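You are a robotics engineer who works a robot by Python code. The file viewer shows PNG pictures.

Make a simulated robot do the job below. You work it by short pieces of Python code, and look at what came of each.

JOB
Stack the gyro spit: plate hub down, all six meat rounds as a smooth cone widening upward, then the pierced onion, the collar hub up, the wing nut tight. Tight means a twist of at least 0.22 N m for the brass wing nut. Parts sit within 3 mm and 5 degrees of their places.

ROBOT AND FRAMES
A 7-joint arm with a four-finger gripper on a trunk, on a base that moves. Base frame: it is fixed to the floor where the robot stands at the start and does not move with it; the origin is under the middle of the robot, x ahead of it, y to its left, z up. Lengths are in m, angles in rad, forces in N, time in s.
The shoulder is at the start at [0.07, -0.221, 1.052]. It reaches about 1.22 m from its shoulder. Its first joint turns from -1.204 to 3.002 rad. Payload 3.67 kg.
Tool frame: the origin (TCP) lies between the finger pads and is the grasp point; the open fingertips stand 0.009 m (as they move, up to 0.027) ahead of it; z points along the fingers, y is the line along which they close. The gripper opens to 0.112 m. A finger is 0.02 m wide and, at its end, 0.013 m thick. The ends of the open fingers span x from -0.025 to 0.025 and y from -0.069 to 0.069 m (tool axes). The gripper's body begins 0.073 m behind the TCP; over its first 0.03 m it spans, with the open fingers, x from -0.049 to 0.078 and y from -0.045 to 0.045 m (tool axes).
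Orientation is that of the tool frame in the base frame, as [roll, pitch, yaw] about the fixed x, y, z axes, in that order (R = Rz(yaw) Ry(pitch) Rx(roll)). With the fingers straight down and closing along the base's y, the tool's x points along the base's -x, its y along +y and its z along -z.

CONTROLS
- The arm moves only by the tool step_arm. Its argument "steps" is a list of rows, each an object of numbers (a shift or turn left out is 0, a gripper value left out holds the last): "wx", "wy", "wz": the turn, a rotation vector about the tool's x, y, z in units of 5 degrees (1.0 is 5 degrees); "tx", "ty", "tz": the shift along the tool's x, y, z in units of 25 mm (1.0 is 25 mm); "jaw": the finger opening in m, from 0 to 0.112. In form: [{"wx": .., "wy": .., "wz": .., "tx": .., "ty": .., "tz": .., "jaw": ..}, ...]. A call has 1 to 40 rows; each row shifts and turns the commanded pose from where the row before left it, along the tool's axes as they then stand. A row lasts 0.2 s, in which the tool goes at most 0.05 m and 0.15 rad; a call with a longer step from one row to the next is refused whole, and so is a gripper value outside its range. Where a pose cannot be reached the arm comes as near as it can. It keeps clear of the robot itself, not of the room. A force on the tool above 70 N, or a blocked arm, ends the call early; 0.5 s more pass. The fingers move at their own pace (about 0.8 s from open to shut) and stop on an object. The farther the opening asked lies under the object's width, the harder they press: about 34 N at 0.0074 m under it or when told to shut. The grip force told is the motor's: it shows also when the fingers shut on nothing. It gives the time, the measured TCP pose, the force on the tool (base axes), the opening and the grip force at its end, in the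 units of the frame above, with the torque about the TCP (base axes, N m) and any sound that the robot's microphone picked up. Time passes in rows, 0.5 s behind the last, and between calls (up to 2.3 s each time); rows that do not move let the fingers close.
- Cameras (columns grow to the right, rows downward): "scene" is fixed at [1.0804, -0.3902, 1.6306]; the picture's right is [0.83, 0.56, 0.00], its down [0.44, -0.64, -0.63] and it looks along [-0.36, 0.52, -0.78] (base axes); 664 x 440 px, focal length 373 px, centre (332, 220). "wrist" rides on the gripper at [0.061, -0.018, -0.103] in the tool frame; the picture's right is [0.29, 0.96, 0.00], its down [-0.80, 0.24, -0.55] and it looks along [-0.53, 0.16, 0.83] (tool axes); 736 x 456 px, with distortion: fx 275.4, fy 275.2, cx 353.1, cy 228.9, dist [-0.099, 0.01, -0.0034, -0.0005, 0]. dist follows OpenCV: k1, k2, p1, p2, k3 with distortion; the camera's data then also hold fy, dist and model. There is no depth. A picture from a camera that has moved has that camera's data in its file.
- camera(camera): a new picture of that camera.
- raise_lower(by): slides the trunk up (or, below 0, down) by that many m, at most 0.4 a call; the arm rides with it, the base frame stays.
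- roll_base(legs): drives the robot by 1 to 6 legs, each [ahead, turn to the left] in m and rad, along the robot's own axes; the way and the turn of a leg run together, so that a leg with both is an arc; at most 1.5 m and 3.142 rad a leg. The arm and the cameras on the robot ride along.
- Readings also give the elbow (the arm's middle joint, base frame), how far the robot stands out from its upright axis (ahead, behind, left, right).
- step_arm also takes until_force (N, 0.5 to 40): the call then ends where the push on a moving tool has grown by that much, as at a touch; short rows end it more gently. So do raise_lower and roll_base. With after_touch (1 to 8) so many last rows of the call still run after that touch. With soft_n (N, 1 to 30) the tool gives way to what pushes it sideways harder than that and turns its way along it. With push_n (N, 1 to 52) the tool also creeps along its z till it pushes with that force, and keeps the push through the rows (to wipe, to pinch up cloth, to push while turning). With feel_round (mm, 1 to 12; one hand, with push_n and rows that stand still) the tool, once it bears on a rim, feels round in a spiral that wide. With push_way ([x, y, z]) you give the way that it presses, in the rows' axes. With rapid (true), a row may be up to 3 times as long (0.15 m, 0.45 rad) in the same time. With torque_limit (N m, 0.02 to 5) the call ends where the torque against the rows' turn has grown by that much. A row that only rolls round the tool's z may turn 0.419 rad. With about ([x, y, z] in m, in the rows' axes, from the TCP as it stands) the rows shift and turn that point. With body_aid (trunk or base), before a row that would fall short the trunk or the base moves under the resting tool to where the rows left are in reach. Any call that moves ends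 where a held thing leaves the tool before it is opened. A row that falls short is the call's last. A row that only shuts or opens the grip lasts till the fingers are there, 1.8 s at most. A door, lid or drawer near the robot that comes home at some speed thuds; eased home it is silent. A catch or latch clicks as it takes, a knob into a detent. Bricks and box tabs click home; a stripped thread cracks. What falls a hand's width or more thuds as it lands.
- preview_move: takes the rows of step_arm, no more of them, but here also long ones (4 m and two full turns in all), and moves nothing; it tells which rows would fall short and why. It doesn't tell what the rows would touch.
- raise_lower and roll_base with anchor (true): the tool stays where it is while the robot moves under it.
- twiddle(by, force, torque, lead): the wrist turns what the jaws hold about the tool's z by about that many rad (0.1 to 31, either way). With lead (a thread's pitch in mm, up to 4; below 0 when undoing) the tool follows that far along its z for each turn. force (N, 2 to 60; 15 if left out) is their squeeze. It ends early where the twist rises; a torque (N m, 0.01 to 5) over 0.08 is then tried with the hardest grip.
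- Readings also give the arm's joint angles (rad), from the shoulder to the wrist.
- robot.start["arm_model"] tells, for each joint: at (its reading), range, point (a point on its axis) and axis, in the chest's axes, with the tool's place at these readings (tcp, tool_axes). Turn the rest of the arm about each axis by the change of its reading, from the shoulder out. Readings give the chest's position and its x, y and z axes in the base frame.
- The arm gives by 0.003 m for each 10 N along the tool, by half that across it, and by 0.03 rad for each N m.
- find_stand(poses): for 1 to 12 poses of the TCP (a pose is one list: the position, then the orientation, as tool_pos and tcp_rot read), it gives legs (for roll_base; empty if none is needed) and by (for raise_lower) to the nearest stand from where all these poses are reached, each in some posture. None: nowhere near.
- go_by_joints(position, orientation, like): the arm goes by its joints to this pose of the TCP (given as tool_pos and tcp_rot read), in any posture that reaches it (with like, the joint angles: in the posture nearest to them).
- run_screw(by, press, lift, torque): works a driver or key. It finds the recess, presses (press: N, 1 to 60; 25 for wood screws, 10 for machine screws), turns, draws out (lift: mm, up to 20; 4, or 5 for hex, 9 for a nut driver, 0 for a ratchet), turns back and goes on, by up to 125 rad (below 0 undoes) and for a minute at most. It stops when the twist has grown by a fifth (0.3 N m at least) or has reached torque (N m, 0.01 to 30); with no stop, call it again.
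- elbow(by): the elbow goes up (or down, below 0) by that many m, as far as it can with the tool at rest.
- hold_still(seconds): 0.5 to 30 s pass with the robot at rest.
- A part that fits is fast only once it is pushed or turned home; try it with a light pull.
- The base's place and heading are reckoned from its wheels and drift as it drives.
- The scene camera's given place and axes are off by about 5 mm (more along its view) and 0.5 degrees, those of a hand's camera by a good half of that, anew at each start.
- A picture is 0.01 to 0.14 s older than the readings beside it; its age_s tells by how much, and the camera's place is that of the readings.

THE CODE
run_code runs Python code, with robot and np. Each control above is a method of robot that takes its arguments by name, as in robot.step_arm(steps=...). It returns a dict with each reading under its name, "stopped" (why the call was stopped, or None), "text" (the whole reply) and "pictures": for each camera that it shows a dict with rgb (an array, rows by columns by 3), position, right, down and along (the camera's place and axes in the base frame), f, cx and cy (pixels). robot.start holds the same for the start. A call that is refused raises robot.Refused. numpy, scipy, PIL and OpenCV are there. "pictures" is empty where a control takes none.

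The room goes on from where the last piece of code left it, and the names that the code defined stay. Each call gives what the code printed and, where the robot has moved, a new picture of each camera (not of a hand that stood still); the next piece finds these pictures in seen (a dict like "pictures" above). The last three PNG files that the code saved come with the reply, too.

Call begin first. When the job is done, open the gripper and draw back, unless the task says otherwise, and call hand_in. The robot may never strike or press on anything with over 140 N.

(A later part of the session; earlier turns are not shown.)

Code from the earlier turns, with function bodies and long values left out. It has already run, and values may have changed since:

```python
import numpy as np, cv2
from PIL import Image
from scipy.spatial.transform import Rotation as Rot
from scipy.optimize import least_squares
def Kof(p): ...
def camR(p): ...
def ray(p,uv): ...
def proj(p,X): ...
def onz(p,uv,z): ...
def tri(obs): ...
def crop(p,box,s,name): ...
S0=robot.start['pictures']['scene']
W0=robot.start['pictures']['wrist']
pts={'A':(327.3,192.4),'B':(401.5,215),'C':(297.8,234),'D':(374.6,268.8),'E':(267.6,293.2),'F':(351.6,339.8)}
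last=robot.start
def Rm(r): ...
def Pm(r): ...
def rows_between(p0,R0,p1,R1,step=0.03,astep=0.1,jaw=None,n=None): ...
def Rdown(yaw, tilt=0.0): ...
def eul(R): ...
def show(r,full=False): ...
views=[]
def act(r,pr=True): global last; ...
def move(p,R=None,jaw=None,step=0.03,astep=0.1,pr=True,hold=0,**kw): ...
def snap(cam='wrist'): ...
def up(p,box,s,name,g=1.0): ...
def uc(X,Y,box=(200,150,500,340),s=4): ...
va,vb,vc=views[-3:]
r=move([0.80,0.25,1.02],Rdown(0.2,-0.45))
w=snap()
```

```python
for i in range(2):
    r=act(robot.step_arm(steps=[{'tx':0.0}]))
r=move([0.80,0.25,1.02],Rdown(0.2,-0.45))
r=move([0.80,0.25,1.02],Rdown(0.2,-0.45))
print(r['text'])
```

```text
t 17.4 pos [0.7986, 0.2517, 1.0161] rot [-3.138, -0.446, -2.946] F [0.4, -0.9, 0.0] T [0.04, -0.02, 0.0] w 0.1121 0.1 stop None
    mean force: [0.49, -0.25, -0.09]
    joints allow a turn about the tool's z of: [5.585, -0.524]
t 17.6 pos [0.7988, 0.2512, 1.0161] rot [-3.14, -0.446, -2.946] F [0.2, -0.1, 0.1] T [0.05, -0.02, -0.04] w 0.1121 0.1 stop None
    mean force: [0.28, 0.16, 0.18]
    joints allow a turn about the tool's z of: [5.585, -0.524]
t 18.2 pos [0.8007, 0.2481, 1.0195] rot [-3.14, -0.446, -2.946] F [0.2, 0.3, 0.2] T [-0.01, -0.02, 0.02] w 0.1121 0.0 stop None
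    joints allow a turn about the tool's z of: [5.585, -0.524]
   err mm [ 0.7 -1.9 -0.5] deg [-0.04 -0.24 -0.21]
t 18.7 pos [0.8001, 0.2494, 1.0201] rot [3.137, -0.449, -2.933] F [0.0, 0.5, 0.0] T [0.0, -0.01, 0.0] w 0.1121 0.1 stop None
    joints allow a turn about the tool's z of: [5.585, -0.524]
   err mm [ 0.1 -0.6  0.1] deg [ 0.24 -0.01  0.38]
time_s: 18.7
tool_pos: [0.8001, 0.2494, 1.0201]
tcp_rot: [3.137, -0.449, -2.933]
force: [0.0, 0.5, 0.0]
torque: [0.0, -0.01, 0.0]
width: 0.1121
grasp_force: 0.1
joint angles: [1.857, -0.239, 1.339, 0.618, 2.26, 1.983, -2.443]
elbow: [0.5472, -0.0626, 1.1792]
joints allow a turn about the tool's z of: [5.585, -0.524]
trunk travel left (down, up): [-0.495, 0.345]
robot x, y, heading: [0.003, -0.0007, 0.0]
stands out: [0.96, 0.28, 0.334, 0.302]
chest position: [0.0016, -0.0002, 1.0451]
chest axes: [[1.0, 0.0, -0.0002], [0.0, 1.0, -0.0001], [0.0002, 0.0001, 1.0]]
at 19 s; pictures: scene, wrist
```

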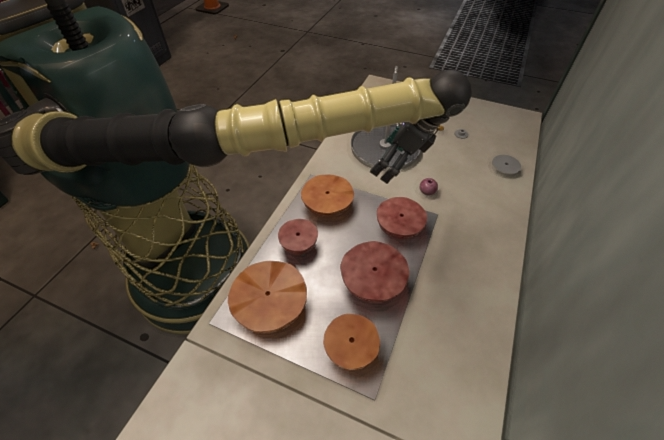

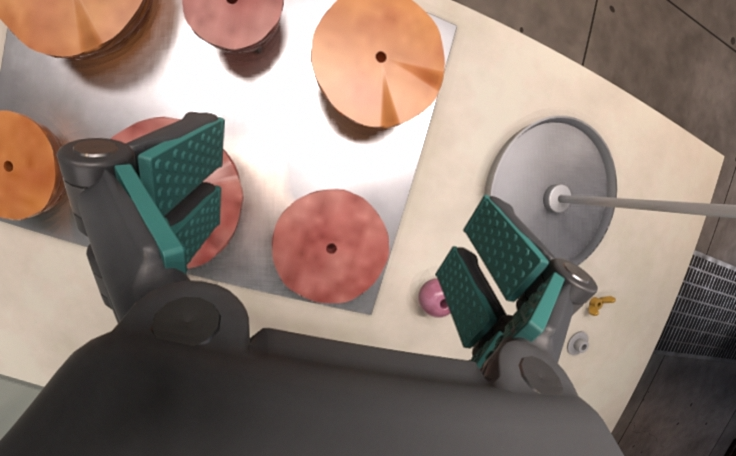

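```python
cal=[v for v in views[-3:]]
cal.append(snap())
for p,yaw,t in [([0.78,0.12,1.0],-0.6,-0.3),([0.72,0.05,0.98],-1.4,-0.3),([0.74,0.05,1.0],-2.2,-0.3),([0.72,0.05,1.0],-2.9,-0.2),([0.70,0.10,0.93],-2.9,-0.1),([0.72,0.2,0.95],-1.4,-0.1)]:
    R=Rdown(yaw,t)
    pv=robot.preview_move(steps=rows_between(Pm(last),Rm(last),np.array(p),R))['text']
    if 'every row' not in pv: print('skip',pv); continue
    r=move(p,R,astep=0.12,hold=2); cal.append(snap())
ims=[cv2.resize(v['rgb'],None,fx=0.7,fy=0.7) for v in cal[4:]]
while len(ims)<6: ims.append(ims[0]*0)
Image.fromarray(np.vstack([np.hstack(ims[:3]),np.hstack(ims[3:6])])).save('a.png')
```

```text
t 20.9 pos [0.7799, 0.1204, 0.9999] rot [-3.137, -0.299, 2.54] F [0.1, 0.0, 0.6] T [0.02, 0.03, 0.0] w 0.1121 0.1 stop None
    mean force: [-0.58, -0.07, -0.27]
    joints allow a turn about the tool's z of: [4.887, -1.571]
   err mm [-0.1  0.4 -0.1] deg [-0.24  0.09 -0.01]
t 22.8 pos [0.7191, 0.0501, 0.981] rot [3.141, -0.305, 1.739] F [0.3, 0.2, 0.1] T [-0.03, -0.03, 0.02] w 0.1121 0.0 stop None
    mean force: [-0.16, -0.18, -0.19]
    joints allow a turn about the tool's z of: [4.014, -2.443]
   err mm [-0.9  0.1  1. ] deg [ 0.29  0.02 -0.16]
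t 25.0 pos [0.7406, 0.0495, 0.9994] rot [-3.14, -0.297, 0.948] F [-0.4, 0.4, 0.2] T [-0.04, 0.01, 0.01] w 0.1121 0.0 stop None
    mean force: [0.13, -0.11, -0.28]
    joints allow a turn about the tool's z of: [3.316, -3.316]
   err mm [ 0.6 -0.5 -0.6] deg [-0.09  0.17  0.39]
t 26.8 pos [0.7191, 0.0495, 1.0013] rot [3.138, -0.204, 0.243] F [0.3, -0.2, 0.0] T [0.0, -0.02, 0.0] w 0.1121 0.1 stop None
    mean force: [0.07, 0.39, -0.33]
    joints allow a turn about the tool's z of: [2.618, -4.014]
   err mm [-0.9 -0.5  1.3] deg [-0.14 -0.27  0.04]
t 28.0 pos [0.7006, 0.1006, 0.9295] rot [-3.141, -0.094, 0.24] F [0.3, -0.5, -0.3] T [0.03, 0.02, -0.02] w 0.1121 0.0 stop None
    mean force: [0.31, 0.28, -0.22]
    joints allow a turn about the tool's z of: [2.443, -4.014]
   err mm [ 0.6  0.6 -0.5] deg [-0.05  0.34 -0.09]
t 31.5 pos [0.7197, 0.2012, 0.9499] rot [3.137, -0.102, 1.741] F [0.5, 1.1, 0.2] T [-0.02, 0.01, -0.01] w 0.1121 0.0 stop None
    mean force: [-0.35, 0.38, -0.2]
    joints allow a turn about the tool's z of: [3.84, -2.618]
   err mm [-0.3  1.2 -0.1] deg [ 0.16 -0.24 -0.06]
at 31 s; pictures: scene, wrist, a.png
```

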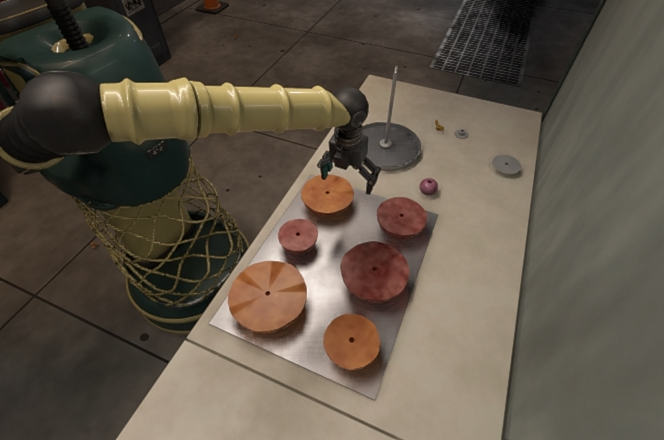

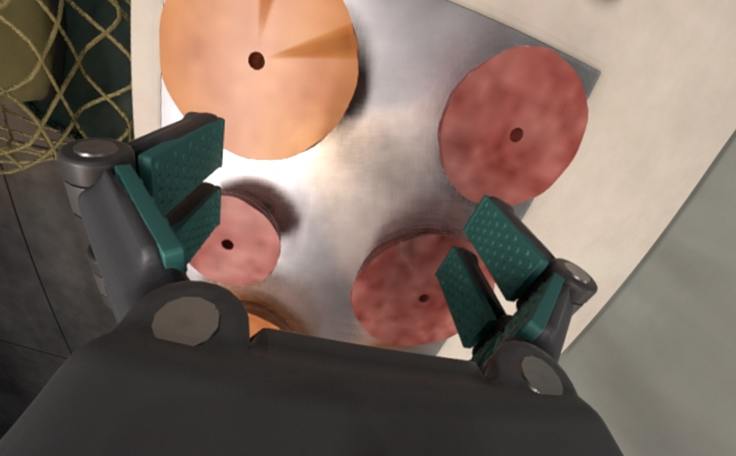

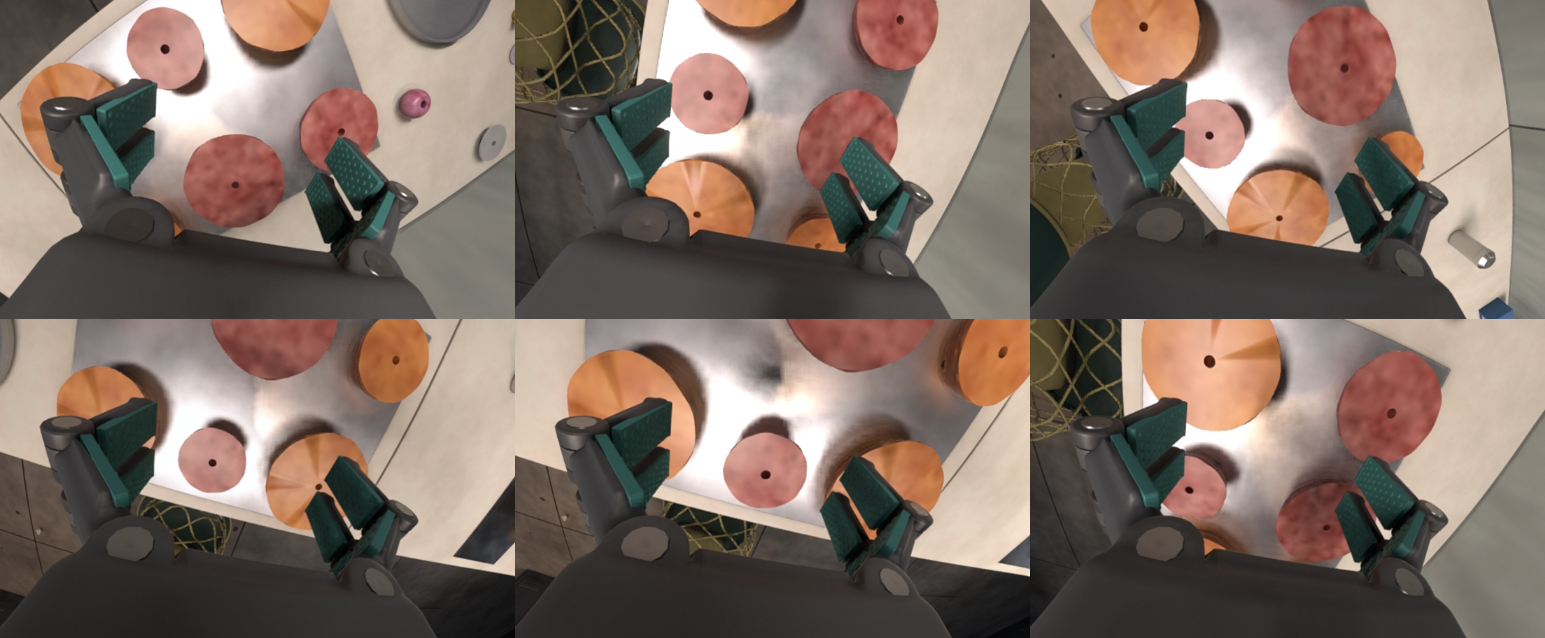

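```python
def blob(im,uv,rad=12,ch=0,frac=0.62,amin=4,amax=500):
    u,v=int(round(uv[0])),int(round(uv[1]));H,W=im.shape[:2]
    if u<rad or v<rad or u>=W-rad or v>=H-rad: return None
    a=im[v-rad:v+rad+1,u-rad:u+rad+1,ch].astype(float)
    a=cv2.resize(a,None,fx=4,fy=4,interpolation=cv2.INTER_CUBIC)
    bg=np.median(a); 
    thr=(bg+np.percentile(a,0.5))/2 if frac is None else bg*frac
    m=(a<thr).astype(np.uint8)
    n,lab,st,ce=cv2.connectedComponentsWithStats(m)
    best=None
    for i in range(1,n):
        x,y,w,h,ar=st[i]
        if x==0 or y==0 or x+w==m.shape[1] or y+h==m.shape[0] or ar<amin*16 or ar>amax*16: continue
        c=(ce[i]+0.5)/4-0.5+np.array([u-rad,v-rad]); d=np.linalg.norm(c-uv)
        if best is None or d<best[0]: best=(d,c,ar/16)
    return None if best is None else (best[1],best[2])
H0={k:onz(S0,pts[k],0.812) for k in pts}
obs=[]
for i,v in enumerate(cal):
    for k in H0:
        uv=proj(v,H0[k]); b=blob(v['rgb'],uv,rad=16,frac=0.72)
        if b is not None:
            px=v['rgb'][int(b[0][1])-12,int(b[0][0])]
            obs.append((i,k,b[0])); print(i,k,np.round(b[0],1),np.round(b[0]-uv,1),b[1], 'dia mm',round(2000*np.sqrt(b[1]/np.pi)/275*((H0[k]-v['position'])@v['along']),1))
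for v in cal: print(v['tR'].T@(v['position']-v['tp']), Rot.from_matrix(v['tR'].T@camR(v)).as_rotvec())
```

```text
0 A [458.6 179.2] [-5.  -6.8] 70.5 dia mm 11.8
0 B [408.7 345. ] [-3.6 -4.8] 37.125 dia mm 9.2
0 C [324.8 128. ] [-7.  -6.6] 107.0625 dia mm 13.3
0 D [261.8 310.2] [-5.6 -4.4] 71.4375 dia mm 11.6
0 E [154.7  94.2] [-7.9 -5.2] 104.9375 dia mm 11.9
1 A [578.6 144.8] [-3.1 -7.1] 48.0 dia mm 10.3
1 C [476.7  92.2] [-4.8 -7.6] 78.375 dia mm 12.1
1 D [410.3 264.2] [-4.2 -4.9] 66.6875 dia mm 12.0
1 E [324.6  50.1] [-7.3 -7.2] 106.8125 dia mm 12.9
1 F [254.8 239. ] [-6.  -4.6] 81.125 dia mm 12.1
2 A [380.9  53.9] [-7.5 -9.3] 103.1875 dia mm 12.6
2 B [332.1 249.4] [-6.1 -6.9] 85.125 dia mm 12.5
3 A [380.6  56.4] [-6.5 -8.9] 99.0 dia mm 12.7
3 B [331.  247.9] [-5.5 -6.2] 83.0625 dia mm 12.6
3 F [  8.2 165.7] [-7.9 -4.8] 71.5625 dia mm 9.4
4 B [487.2 187.9] [-6.5 -4.1] 72.625 dia mm 11.2
4 D [335.7 264.1] [-7.4 -2.3] 74.6875 dia mm 11.7
5 B [549.7  27.9] [-6.5 -2.1] 103.1875 dia mm 10.6
5 E [259.7 306.2] [-6.1  2.7] 76.75 dia mm 11.4
6 A [161.8  37.9] [-6.4  4.2] 139.125 dia mm 11.8
6 C [255.9 193.1] [-4.6  3.5] 111.9375 dia mm 12.9
6 D [448.9  96.9] [-4.6  1.5] 111.25 dia mm 12.3
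6 E [355.8 311.5] [-3.2  2. ] 61.0 dia mm 11.3
7 C [303.1 205.1] [0.  3.3] 101.0 dia mm 12.8
7 E [454.9 239.5] [-0.2  1.5] 66.5 dia mm 11.4
7 F [565.1  58.6] [-1.1  1.6] 89.9375 dia mm 10.3
8 C [357.6 222.2] [1.7 3.4] 144.375 dia mm 12.4
8 F [696.3  47.4] [1.2 2.1] 144.4375 dia mm 9.1
9 B [515.9 134.5] [-9.  -0.2] 139.3125 dia mm 11.6
9 C [227. 244.] [-8.3  1.8] 103.3125 dia mm 11.8
9 D [423.3 297.8] [-7.1  0.4] 59.5 dia mm 10.4
[ 0.0594 -0.0177 -0.1017] [-0.505  -0.374   1.2382]
[ 0.062  -0.0196 -0.1021] [-0.5053 -0.3753  1.2408]
[ 0.0595 -0.0189 -0.1012] [-0.503  -0.3747  1.2392]
[ 0.06   -0.0177 -0.1042] [-0.5028 -0.3737  1.2411]
[ 0.0594 -0.018  -0.1022] [-0.5044 -0.3756  1.2413]
[ 0.0601 -0.0166 -0.1027] [-0.5052 -0.3765  1.236 ]
[ 0.0629 -0.0189 -0.1024] [-0.506  -0.3755  1.241 ]
[ 0.0613 -0.0192 -0.1019] [-0.5032 -0.3754  1.2399]
[ 0.0616 -0.0171 -0.1031] [-0.5026 -0.3717  1.2419]
[ 0.0605 -0.0168 -0.1028] [-0.5027 -0.3781  1.2407]
at 31 s; pictures: none, as the robot has not moved
```

```python
t_nom=np.mean([v['tR'].T@(v['position']-v['tp']) for v in views],axis=0)
R_nom=Rot.from_matrix(np.array([v['tR'].T@camR(v) for v in views])).mean().as_matrix()
print(t_nom,R_nom.T)
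def mk(v,pos,R):
    w=dict(v); w['position']=pos; w['right'],w['down'],w['along']=R[:,0],R[:,1],R[:,2]; return w
def corr(v,x,src='cam'):
    if src=='cam': R0=camR(v);p0=np.array(v['position'])
    else: R0=v['tR']@R_nom;p0=v['tp']+v['tR']@t_nom
    return mk(v,p0+R0@x[:3],R0@Rot.from_rotvec(x[3:6]).as_matrix())
keys=list(H0)
for src in('cam','tool'):
    def res(x):
        out=[]
        for i,k,uv in obs:
            j=keys.index(k); out+=list(proj(corr(cal[i],x,src),x[6+3*j:9+3*j])-uv)
        return np.r_[out,x[:3]/0.003*0.5,x[3:6]/0.006*0.5]
    s=least_squares(res,np.r_[np.zeros(6),np.concatenate([H0[k] for k in keys])],x_scale=0.001)
    print(src,'rms',np.sqrt(np.mean(s.fun[:-6]**2)),s.x[:6]); print(s.x[6:].reshape(-1,3))
    if src=='cam': sc=s
```

```text
[ 0.0609 -0.0179 -0.1025] [[ 0.2878  0.9577  0.0003]
 [-0.7972  0.2398 -0.554 ]
 [-0.5306  0.1592  0.8325]]
cam rms 0.3905639807578274 [ 0.0029 -0.0001  0.0037 -0.005   0.0018  0.0024]
[[ 0.6295  0.2331  0.8118]
 [ 0.8538  0.2811  0.8117]
 [ 0.6525  0.0595  0.8111]
 [ 0.8821  0.0836  0.8108]
 [ 0.7029 -0.1244  0.8105]
 [ 0.933  -0.1057  0.812 ]]
tool rms 0.5051156671538068 [ 0.0019 -0.0009  0.0063 -0.0041  0.0039 -0.0026]
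[[ 0.6276  0.2319  0.8085]
 [ 0.8517  0.2818  0.8098]
 [ 0.6513  0.0587  0.8075]
 [ 0.8814  0.0841  0.8077]
 [ 0.7027 -0.1254  0.8072]
 [ 0.9339 -0.1055  0.8067]]
at 31 s; pictures: none, as the robot has not moved
```

```python
def toolcam(x):
    return mk(cal[0],t_nom+R_nom@x[:3],R_nom@Rot.from_rotvec(x[3:6]).as_matrix())
P=np.array([[x,y,0.009] for y in(-0.056,0.056) for x in(0.025,0.005,-0.005,-0.025)])
im=cal[0]['rgb'] 
im=np.median(np.array([v['rgb'] for v in cal]),axis=0).astype(np.uint8)
big=cv2.resize(im,None,fx=5,fy=5,interpolation=cv2.INTER_CUBIC)
for x,c in[(np.zeros(6),(255,0,0)),(sc.x[:6],(255,255,0))]:
    uv=proj(toolcam(x),P); print(uv.round(1))
    for q in uv: cv2.circle(big,(int((q[0]+.5)*5),int((q[1]+.5)*5)),4,c,-1)
Image.fromarray(np.hstack([big[100*5:300*5,100*5:250*5],big[180*5:380*5,420*5:570*5]])).save('a.png')
```

```text
[[235.  122. ]
 [231.6 167.8]
 [230.3 188. ]
 [228.3 223.8]
 [484.5 195.2]
 [463.4 229.8]
 [453.8 245.3]
 [436.4 273. ]]
[[222.8 117.7]
 [220.4 165.2]
 [219.5 186.1]
 [218.5 222.8]
 [481.6 192.7]
 [460.1 228.5]
 [450.4 244.4]
 [432.8 272.7]]
at 31 s; pictures: a.png
```

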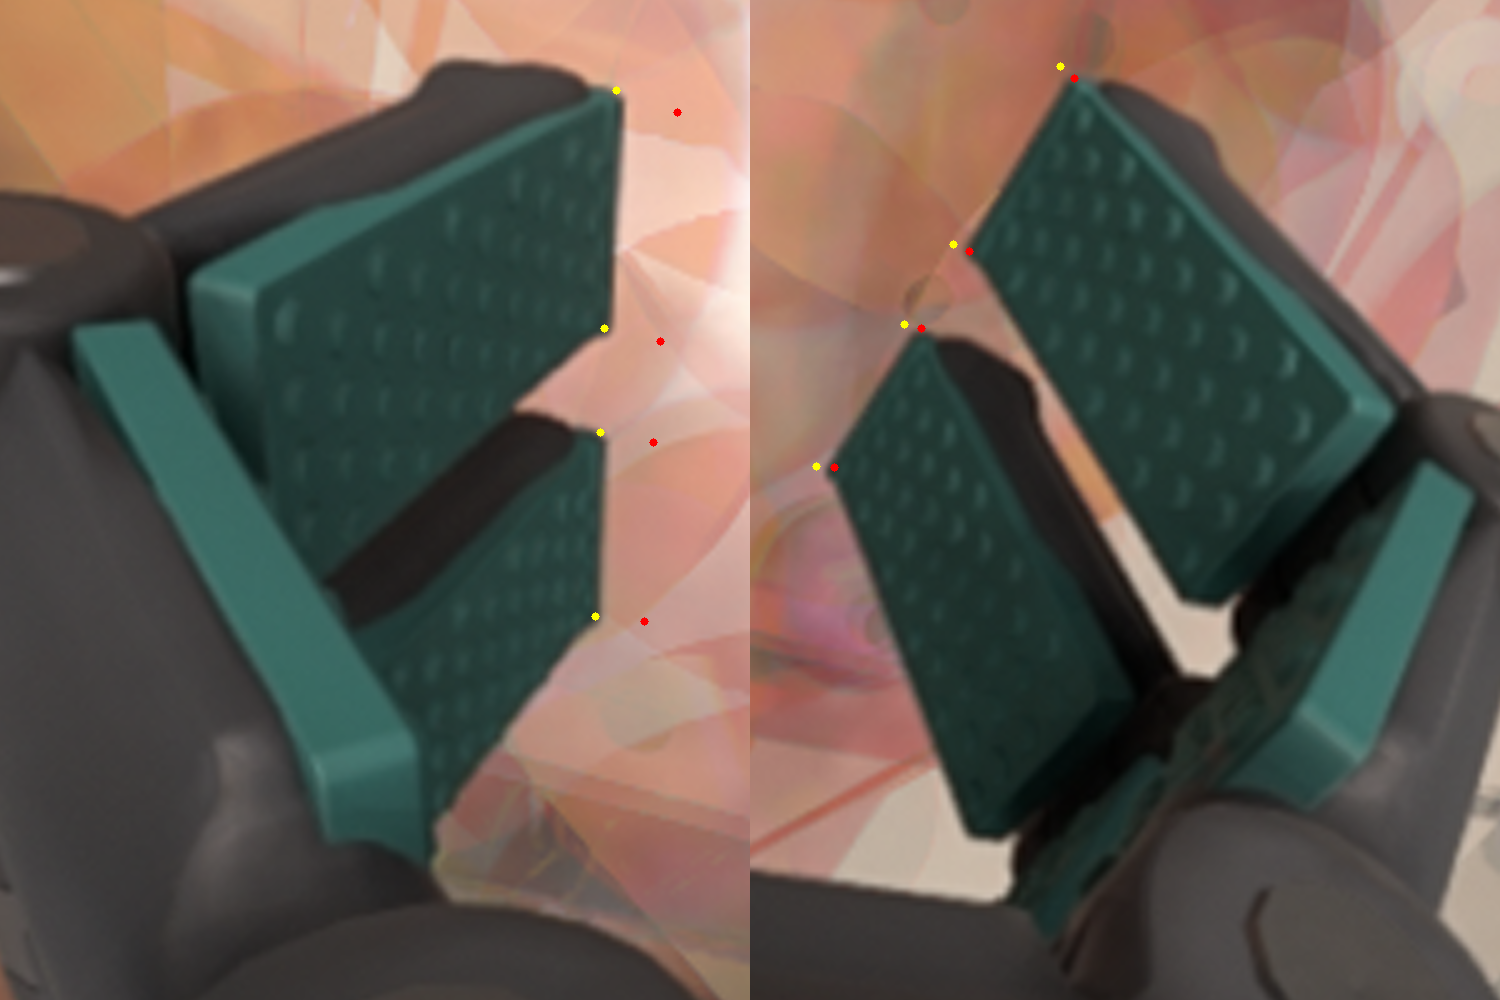

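```python
Puv=np.array([(224.1,118.9),(221.9,165.5),(220.7,187.1),(219.5,223.1),(484.3,195.5),(462.9,230.1),(453.3,246.1),(435.5,273.5)])
def avgpose(v):
    Ra=camR(v);Rb=v['tR']@R_nom
    R=Ra@Rot.from_rotvec(0.4*Rot.from_matrix(Ra.T@Rb).as_rotvec()).as_matrix()
    return 0.6*np.array(v['position'])+0.4*(v['tp']+v['tR']@t_nom),R
def corr(v,x,d=np.zeros(6)):
    p0,R0=avgpose(v)
    return mk(v,p0+R0@(x[:3]+d[:3]),R0@Rot.from_rotvec(x[3:6]+d[3:]).as_matrix())
nv=len(cal)
def res(x):
    out=[]; D=x[27:].reshape(-1,6); C=[corr(cal[i],x,D[i]) for i in range(nv)]
    for i,k,uv in obs:
        j=keys.index(k); out+=list((proj(C[i],x[6+3*j:9+3*j])-uv)/0.25)
    PP=np.array([[xx,y,0.009+x[24]] for y in(-0.056,0.056) for xx in(0.025+x[25],0.005+x[26],-0.005-x[26],-0.025-x[25])])
    out+=list((proj(toolcam(x),PP)-Puv).ravel()/0.5)
    return np.r_[out,x[:3]/0.003,x[3:6]/0.006,x[24:27]/0.0006,(D[:,:3]/0.0005).ravel(),(D[:,3:]/0.0013).ravel()]
s=least_squares(res,np.r_[sc.x,np.zeros(3+6*nv)],x_scale=0.001)
XC=s.x[:6].copy(); print(XC,s.x[24:27],np.sqrt(np.mean(s.fun**2))); HOLE={k:s.x[6+3*j:9+3*j] for j,k in enumerate(keys)}; print(HOLE)
print(np.sqrt(np.diag(np.linalg.inv(s.jac.T@s.jac)))[:12])
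TC=toolcam(XC); print(TC['position'])
def onplane(p,uv,n,d):
    v=ray(p,uv);o=np.array(p['position']);n=np.array(n,float)
    return o+v*((d-o@n)/(v@n))[...,None]
print(onplane(TC,(151.1,157.9),[0,1,0],-0.056),onplane(TC,(540.1,258.9),[0,1,0],0.056))
def W(v): return corr(v,XC)
# rails
A_=W(va);B_=W(vb);C_=W(vc)
print(tri([(B_,uc(543,263)),(C_,uc(484,251))]))
for z in(0.75,0.752,0.754):
  for nm,v,PP in [('A',A_,[(588,278),(618,281),(835,325),(864,329)]),('C',B_,[(543,263),(574,268),(786,310),(817,315)])]:
    print(z,nm,[onz(v,uc(*q),z)[:2]-HOLE[nm][:2] for q in PP])
```

```text
[ 0.0017 -0.0008  0.0048 -0.0053  0.0035  0.0006] [-0.0001 -0.0005  0.0001] 0.40040562561586607
{'A': array([0.6283, 0.2326, 0.8098]), 'B': array([0.853 , 0.2812, 0.8104]), 'C': array([0.6518, 0.0592, 0.8095]), 'D': array([0.8816, 0.0833, 0.8097]), 'E': array([ 0.7027, -0.1251,  0.8089]), 'F': array([ 0.9336, -0.1057,  0.8092])}
[0.0002 0.0004 0.0005 0.0012 0.001  0.0011 0.0005 0.0004 0.0011 0.0005 0.0005 0.001 ]
[ 0.0595 -0.0157 -0.0981]
[ 0.0257 -0.056  -0.037 ] [ 0.0251  0.056  -0.0358]
(array([0.6182, 0.0853, 0.7629]), [array([-0.1,  0.3]), array([ 0.1, -0.3])])
0.75 A [array([0.0277, 0.0399]), array([0.033 , 0.0323]), array([ 0.0428, -0.0301]), array([ 0.0469, -0.0383])]
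0.75 C [array([0.0294, 0.0458]), array([0.0324, 0.0372]), array([ 0.0432, -0.0243]), array([ 0.0467, -0.033 ])]
0.752 A [array([0.0182, 0.0375]), array([0.0234, 0.0302]), array([ 0.0329, -0.0302]), array([ 0.0369, -0.0382])]
0.752 C [array([0.0194, 0.0426]), array([0.0223, 0.0343]), array([ 0.0328, -0.0251]), array([ 0.0361, -0.0335])]
0.754 A [array([0.0088, 0.0352]), array([0.0138, 0.0281]), array([ 0.0229, -0.0304]), array([ 0.0268, -0.038 ])]
0.754 C [array([0.0094, 0.0395]), array([0.0122, 0.0315]), array([ 0.0223, -0.0259]), array([ 0.0256, -0.034 ])]
at 31 s; pictures: none, as the robot has not moved
```

```python
def tiles(items,half=15,s=10,name='a.png',ncol=5,g=1.0):
    T=[]
    for p,uv in items:
        im=p['rgb']; u,v=int(round(uv[0])),int(round(uv[1]))
        pad=cv2.copyMakeBorder(im,half*3,half*3,half*3,half*3,cv2.BORDER_CONSTANT)
        t=pad[v+2*half:v+4*half,u+2*half:u+4*half]
        if t.shape[:2]!=(2*half,2*half): t=np.zeros((2*half,2*half,3),np.uint8)
        t=cv2.resize((255*(t/255.)**g).astype(np.uint8),None,fx=s,fy=s,interpolation=cv2.INTER_CUBIC)
        c=((np.array(uv)-[u-half,v-half])+0.5)*s
        cv2.circle(t,(int(c[0]),int(c[1])),2,(0,255,0),-1); t[:,-1]=255;t[-1]=255
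        T.append(t)
    while len(T)%ncol: T.append(T[0]*0)
    Image.fromarray(np.vstack([np.hstack(T[i:i+ncol]) for i in range(0,len(T),ncol)])).save(name)
CW=[W(v) for v in cal]
X1,e=tri([(CW[0],(517,130)),(CW[2],(460,21)),(W(views[0]) ,(538,230))]);print(X1,e)
X2,e=tri([(CW[2],(374,316)),(CW[9],(601,72)),(CW[4],(541,210))]);print(X2,e)
tiles([(c,proj(c,X)) for X in(X1,X2) for c in CW+[A_,B_,C_] if 0<proj(c,X)[0]<736 and 0<proj(c,X)[1]<330],ncol=5)
# outlines
from scipy.ndimage import map_coordinates
def outline(c,k,z=None):
    X=HOLE[k];out=[]
    im=c['rgb'].astype(float)
    rr=np.arange(0.04,0.11,0.0003)
    for a in np.radians(np.arange(0,360,10)):
        d=np.array([np.cos(a),np.sin(a),0])
        if (X+d*0.08-c['position'])@d<0.0: out.append(np.nan);continue
        uv=proj(c,X+rr[:,None]*d)
        col=np.array([map_coordinates(im[...,j],[uv[:,1],uv[:,0]],order=1,cval=np.nan) for j in range(3)]).T
        f=(col[:,0]-col[:,2])/(col.sum(1)+1)
        f0=np.median(f[:10]); 
        if not f0>0.07: out.append(np.nan);continue
        idx=np.where(~(f>f0*0.6))[0]
        if len(idx)==0 or idx[0]+12>=len(rr) or np.isnan(f[idx[0]+12]) or col[idx[0]+12,0]<90: out.append(np.nan);continue
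        out.append(rr[idx[0]])
    return np.array(out)
import warnings;warnings.simplefilter('ignore')
RAD={}
for k in keys:
    o=np.nanmedian(np.array([outline(c,k) for c in CW]),axis=0);RAD[k]=np.nanmedian(o)
    print(k,round(2000*RAD[k],1),np.round(o*1000))
```

```text
[0.5072 0.3058 0.761 ] [array([-0.1, -0.1]), array([-0.8,  0.4]), array([1.4, 0.8])]
[0.931  0.3885 0.7578] [array([-0.7,  0.6]), array([-0.7,  0.1]), array([ 0.6, -0.7])]
A 157.4 [nan 81. 80. 79. 78. 79. 78. 79. 80. 79. 78. 78. 77. 77. 79. 79. 78. 78. 79. 78. 78. 79. 79. 79. 79. nan 78. 78. 79. 79. 78. 79. 78. 79. 79. 81.]
B 141.4 [70. 71. 71. 71. 72. 72. 71. 70. 70. 70. 71. 71. 70. 71. 69. 69. 69. 70. 70. 70. 71. 70. 70. 70. 71. 71. 72. 72. 72. 72. 71. 72. 71. 72. 71. 70.]
C 108.8 [58. 59. 61. 57. 56. 56. 54. 54. 54. 54. 55. 55. 54. 54. 53. 53. 54. 54. 54. 55. 54. 53. 54. 54. 54. 55. 55. 54. 54. 54. 54. 54. 56. 55. 56. 56.]
D 173.3 [86. 85. 86. 87. 87. 88. 88. 86. 87. 87. 87. 88. 88. nan nan nan 85. 85. 87. 87. nan 88. 87. 86. 86. 88. 88. 87. 87. 88. 86. 85. 87. 87. 86. 87.]
E 189.5 [96. 96. 97. nan nan nan nan nan nan 95. 95. 95. 94. 95. 94. 96. 97. 96. 95. 95. 95. 95. 95. 96. 95. 94. 95. 94. 94. 96. 96. 95. 95. 94. 94. 95.]
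F 125.2 [63. 63. 63. 63. 63. 63. 63. 64. 63. 63. 63. 62. 62. nan nan nan nan nan nan 62. 63. 63. 63. 63. 62. 62. 62. 63. 62. 63. 63. 62. 62. 63. 62. 62.]
at 31 s; pictures: a.png
```

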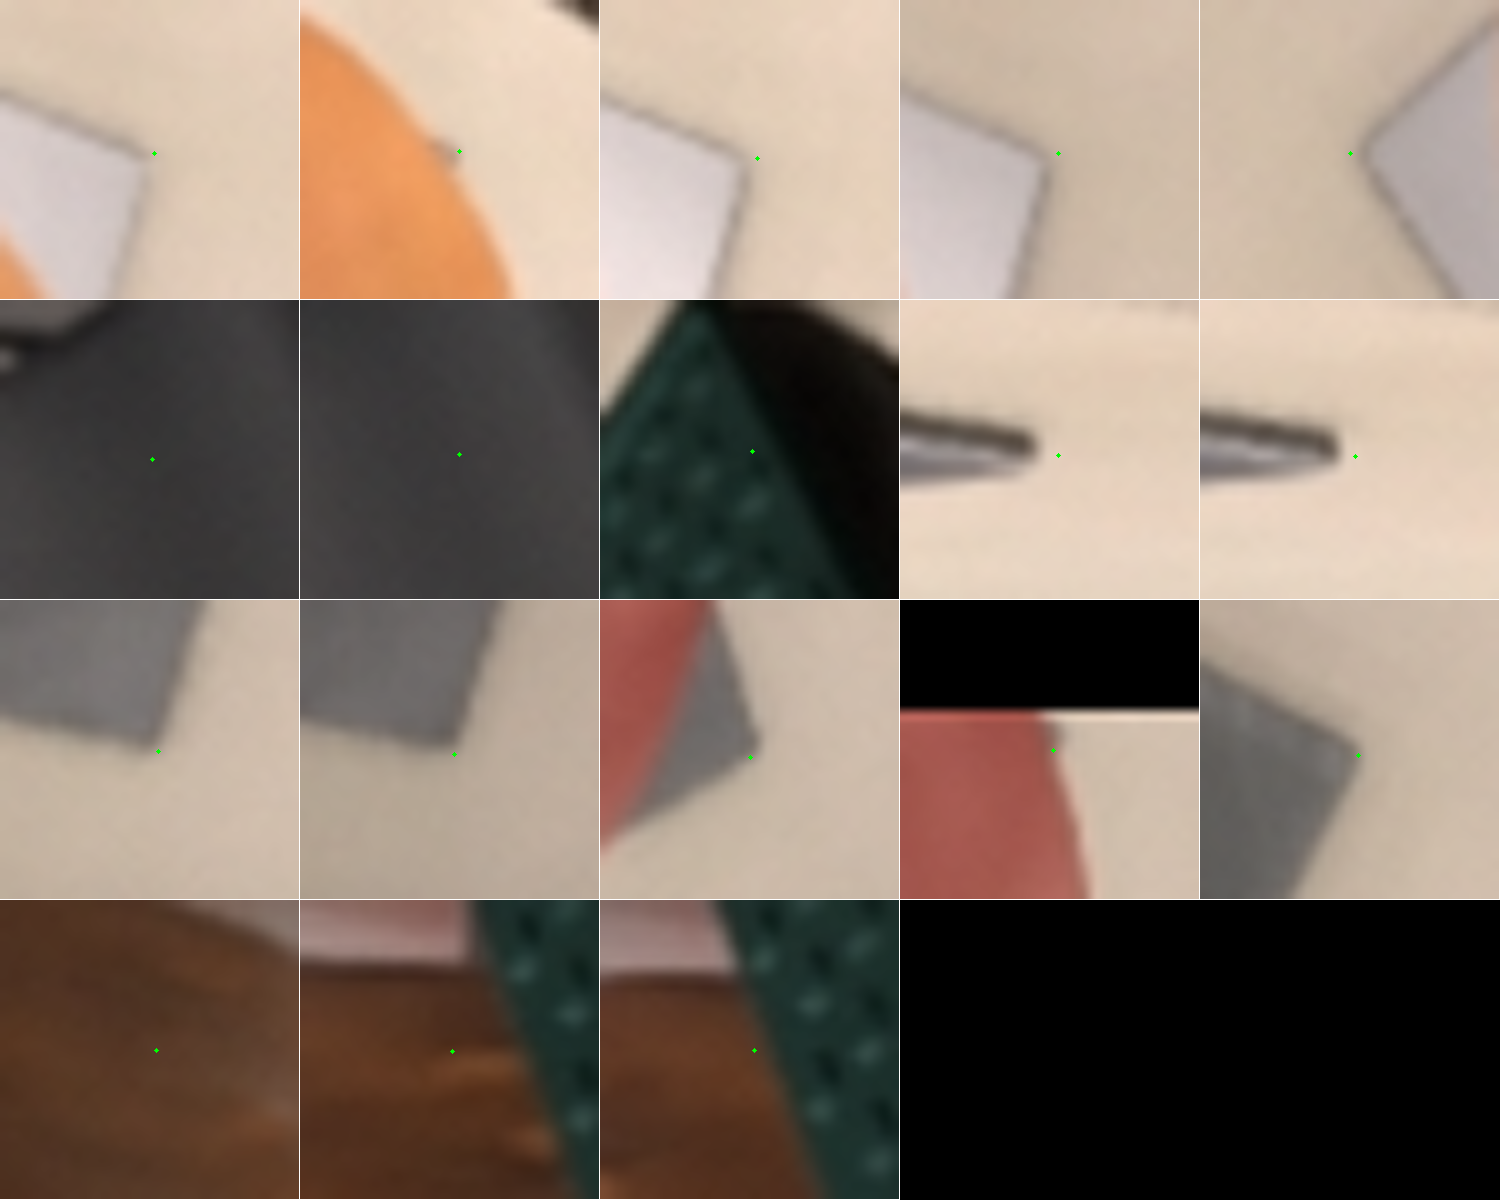

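```python
YT=np.radians(11.04); eN=np.array([np.cos(YT),np.sin(YT),0]); eL=np.array([-np.sin(YT),np.cos(YT),0]); eZ=np.array([0,0,1.])
def rect(c,O,ex,ey,xr,yr,s=8,g=0.7,grid=10):
    # metric picture on the plane O+x*ex+y*ey (mm), y upward
    xs=np.arange(xr[0],xr[1],1/s);ys=np.arange(yr[1],yr[0],-1/s)
    X=O+(xs[None,:,None]*ex+ys[:,None,None]*ey)/1000
    K,d=Kof(c);Xc=(X-np.array(c['position']))@camR(c)
    x=Xc[...,0]/Xc[...,2];y=Xc[...,1]/Xc[...,2];r2=x*x+y*y
    f=1+d[0]*r2+d[1]*r2*r2
    u=K[0,0]*(x*f+2*d[2]*x*y+d[3]*(r2+2*x*x))+K[0,2];v=K[1,1]*(y*f+d[2]*(r2+2*y*y)+2*d[3]*x*y)+K[1,2]
    im=cv2.remap(c['rgb'],u.astype(np.float32),v.astype(np.float32),cv2.INTER_CUBIC)
    im=(255*(im/255.)**g).astype(np.uint8)
    if grid:
        ov=im.copy()
        for gx in range(int(np.ceil(xr[0]/grid))*grid,int(xr[1])+1,grid):
            px=int(round((gx-xr[0])*s));cv2.line(ov,(px,0),(px,im.shape[0]),(0,255,255),1);cv2.putText(im,str(gx),(px+2,12),0,0.4,(255,255,0),1);cv2.putText(ov,str(gx),(px+2,12),0,0.4,(255,255,0),1)
        for gy in range(int(np.ceil(yr[0]/grid))*grid,int(yr[1])+1,grid):
            py=int(round((yr[1]-gy)*s));cv2.line(ov,(0,py),(im.shape[1],py),(0,255,255),1);cv2.putText(im,str(gy),(2,py-2),0,0.4,(255,255,0),1);cv2.putText(ov,str(gy),(2,py-2),0,0.4,(255,255,0),1)
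        im=cv2.addWeighted(im,0.7,ov,0.3,0)
    return im
def sv(name,*ims,h=False):
    if h:
        m=max(i.shape[0] for i in ims); a=np.hstack([np.pad(i,((0,m-i.shape[0]),(0,4),(0,0))) for i in ims])
    else:
        m=max(i.shape[1] for i in ims); a=np.vstack([np.pad(i,((0,4),(0,m-i.shape[1]),(0,0))) for i in ims])
    Image.fromarray(a).save(name)
def O0(k): return np.r_[HOLE[k][:2],0]
for nm,v,PP in [('A',A_,[(588,278),(618,281),(835,325),(864,329)]),('C',B_,[(543,263),(574,268),(786,310),(817,315)])]:
    for q in PP:
        d=onz(v,uc(*q),0.760)-O0(nm); print(nm,d@eN,d@eL)
sv('a.png',rect(B_,O0('C')-0.022*eN,-eL,eZ,(-80,80),(745,820)),rect(B_,O0('C')-0.046*eN,-eL,eZ,(-80,80),(745,820)))
sv('b.png',rect(A_,O0('A')-0.022*eN,-eL,eZ,(-90,90),(745,820)),rect(A_,O0('A')-0.07*eN,-eL,eZ,(-90,90),(745,820)))
```

```text
A -0.013859282862036259 0.031348887395535485
A -0.010656291851094825 0.0242341532883245
A -0.012626066845428085 -0.028924339474862993
A -0.010526094740168149 -0.036367802845991205
C -0.01440274877852712 0.03360689000937202
C -0.013280887165874736 0.026083528437354418
C -0.014260260681794637 -0.025979344942243937
C -0.01280967100069225 -0.033708415357531094
at 31 s; pictures: a.png, b.png
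```

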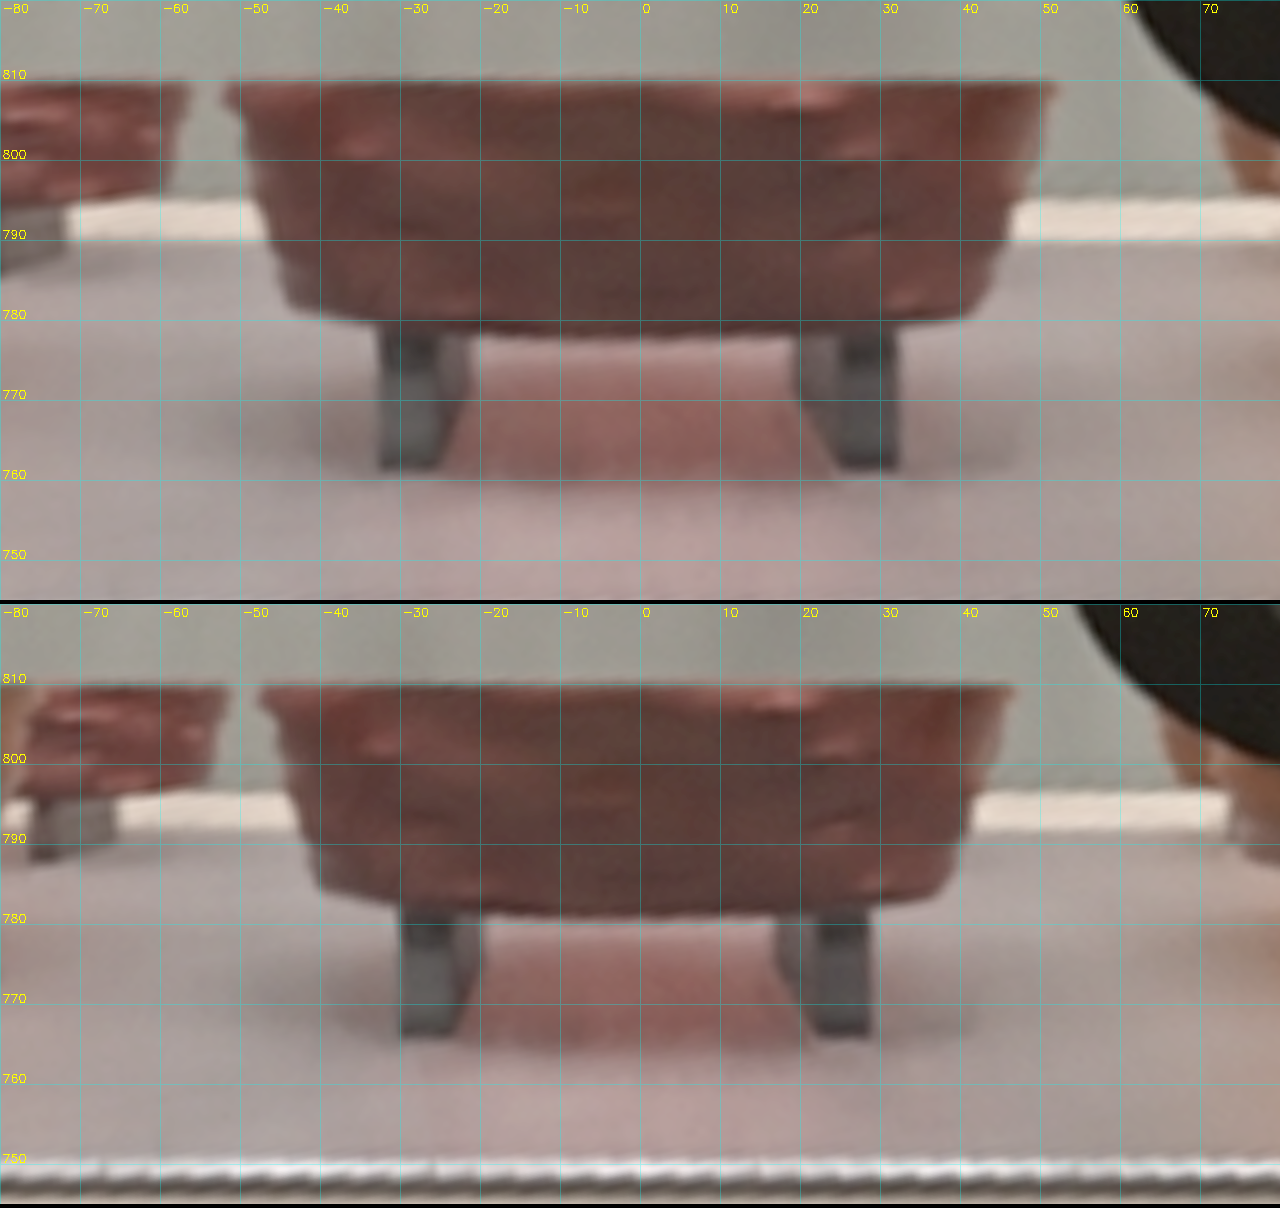

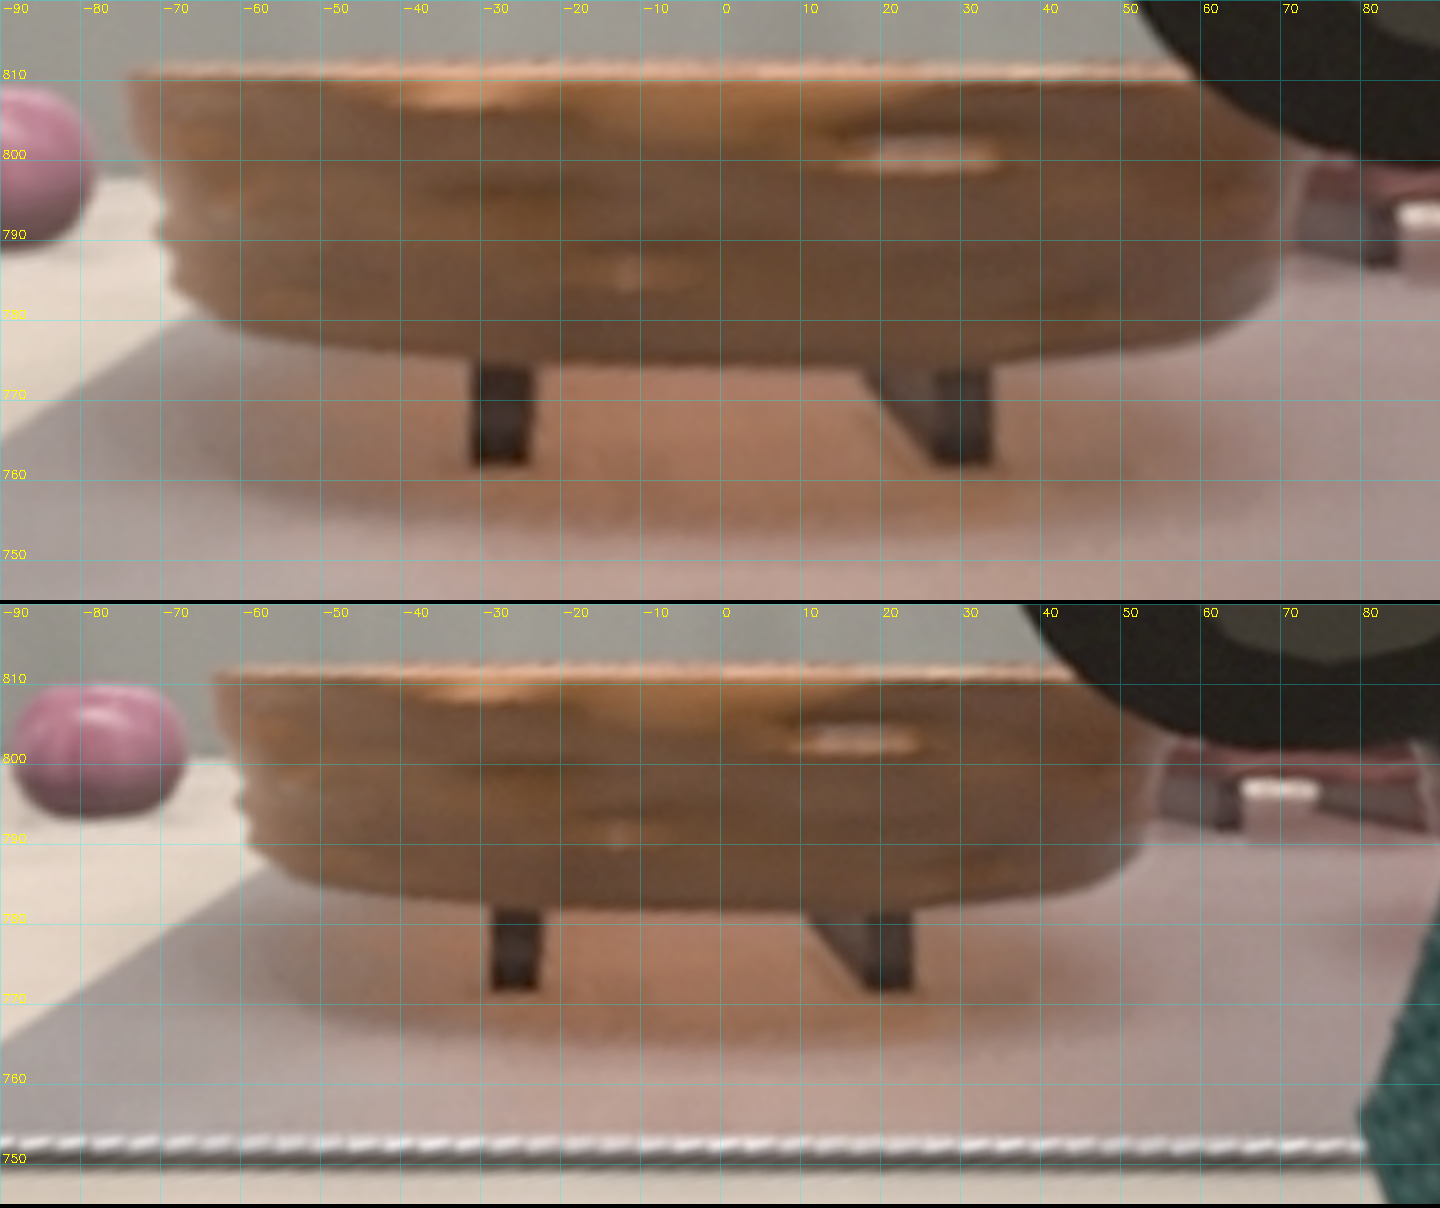

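```python
AM=robot.start['arm_model']; q0=np.array(AM['at']); JP=np.array(AM['point']); JA=np.array(AM['axis']); JA/=np.linalg.norm(JA,axis=1)[:,None]; JR=np.array(AM['range'])
T0R=np.array(AM['tool_axes']).T; T0p=np.array(AM['tcp'])
def rodr(a,t):
    K=np.array([[0,-a[2],a[1]],[a[2],0,-a[0]],[-a[1],a[0],0]]);return np.eye(3)+np.sin(t)*K+(1-np.cos(t))*K@K
def fk(q,cp=None,cR=None):
    if cp is None: cp=np.array(last['chest position']); cR=np.array(last['chest axes']).T
    R=cR.copy();p=cp.copy();P=[];A=[]
    for i in range(7):
        P.append(p+R@JP[i]);A.append(R@JA[i])
        Ri=rodr(JA[i],q[i]-q0[i]); p=p+R@(JP[i]-Ri@JP[i]); R=R@Ri
    return p+R@T0p,R@T0R,np.array(P),np.array(A)
def ik(p,R,q,cp=None,cR=None,it=100):
    q=np.array(q,float)
    for _ in range(it):
        pp,RR,P,A=fk(q,cp,cR)
        e=np.r_[p-pp,0.3*Rot.from_matrix(R@RR.T).as_rotvec()]
        if np.linalg.norm(e)<1e-4: return q
        J=np.vstack([np.cross(A,pp-P).T,0.3*A.T])
        dq=J.T@np.linalg.solve(J@J.T+1e-4*np.eye(6),e); dq*=min(1,0.3/np.abs(dq).max())
        q=np.clip(q+dq,JR[:,0]+0.03,JR[:,1]-0.03)
    return None
def Rside(yaw,pitch=0.0,flip=False):
    z=np.array([np.cos(yaw)*np.cos(pitch),np.sin(yaw)*np.cos(pitch),-np.sin(pitch)])
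    x=np.array([np.sin(yaw),-np.cos(yaw),0])*(-1 if flip else 1); return np.array([x,np.cross(z,x),z]).T
pp,RR,P,A=fk(last['joint angles']); print(pp-Pm(last),Rot.from_matrix(RR@Rm(last).T).as_rotvec()); print(P, last['joint angles'])
print(np.linalg.norm(np.diff(np.vstack([P,pp]),axis=0),axis=1))
SR=camR(S0); Rv=np.array([-SR[:,2],SR[:,1],SR[:,0]]).T; print(np.linalg.det(Rv))
pv=S0['position']+0.40*SR[:,2]+0.08*SR[:,0]; print(pv)
print(robot.preview_move(steps=rows_between(Pm(last),Rm(last),pv,Rv,0.1,0.2))['text'])
rng=np.random.default_rng(0)
for i in range(12):
    q=ik(pv,Rv,rng.uniform(JR[:,0],JR[:,1]))
    if q is not None: print(q,fk(q)[2][3])
print('shaker',tri([(CW[6],((1462-1030)/0.7,240/0.7)),(W0,(27,337))]))
```

```text
[ 0.0006 -0.0005  0.0004] [ 0.0017  0.0017 -0.0029]
[[ 0.0697 -0.1365  1.0457]
 [ 0.0697 -0.2218  1.0457]
 [ 0.2008 -0.2352  1.1292]
 [ 0.5183 -0.2345  1.3108]
 [ 0.6044 -0.1058  1.2797]
 [ 0.7233  0.1779  1.1706]
 [ 0.7226  0.1836  1.1159]] [2.138, 0.086, 1.072, 1.518, 2.257, 1.141, -0.586]
[0.0853 0.156  0.3658 0.158  0.3263 0.055  0.1665]
1.0
[ 1.004  -0.1367  1.3203]
every row is in reach
[ 1.6723  0.6978  1.9696  1.4381 -1.8961 -0.4948 -2.1521] [ 0.4862 -0.5301  1.1024]
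[ 2.3245  0.6256  0.9036  1.4378 -1.1528  0.0627 -2.2718] [ 0.4047 -0.5031  1.3291]
[ 1.9674  0.7346  1.4979  1.4381 -1.805  -0.2603 -1.9698] [ 0.4492 -0.5433  1.2017]
[ 2.2819  0.6505  0.9806  1.4378 -0.5018  0.0269 -2.972 ] [ 0.4104 -0.5126  1.3123]
[ 2.4744 -0.3714 -0.5944  1.438  -0.798   1.122  -1.1725] [ 0.3978 -0.0522  1.4135]
[ 2.5938  0.2157  0.1884  1.4379 -1.2094  0.5637 -1.634 ] [ 0.3656 -0.3264  1.4619]
[-0.8597  2.4911 -2.161   1.4378 -0.5018  0.0269 -2.972 ] [ 0.4104 -0.5126  1.3124]
[ 2.2763  0.6535  0.9903  1.4379  2.8323 -0.025  -0.0295] [ 0.4111 -0.5137  1.3102]
[1.3725 0.4947 2.5356 1.4379 1.0571 0.8112 0.7585] [ 0.534  -0.4503  0.9831]
shaker (array([ 1.1695, -0.4753,  0.751 ]), [array([-0.3, -0.9]), array([-0.7,  0.2])])
at 31 s; pictures: scene, wrist
```

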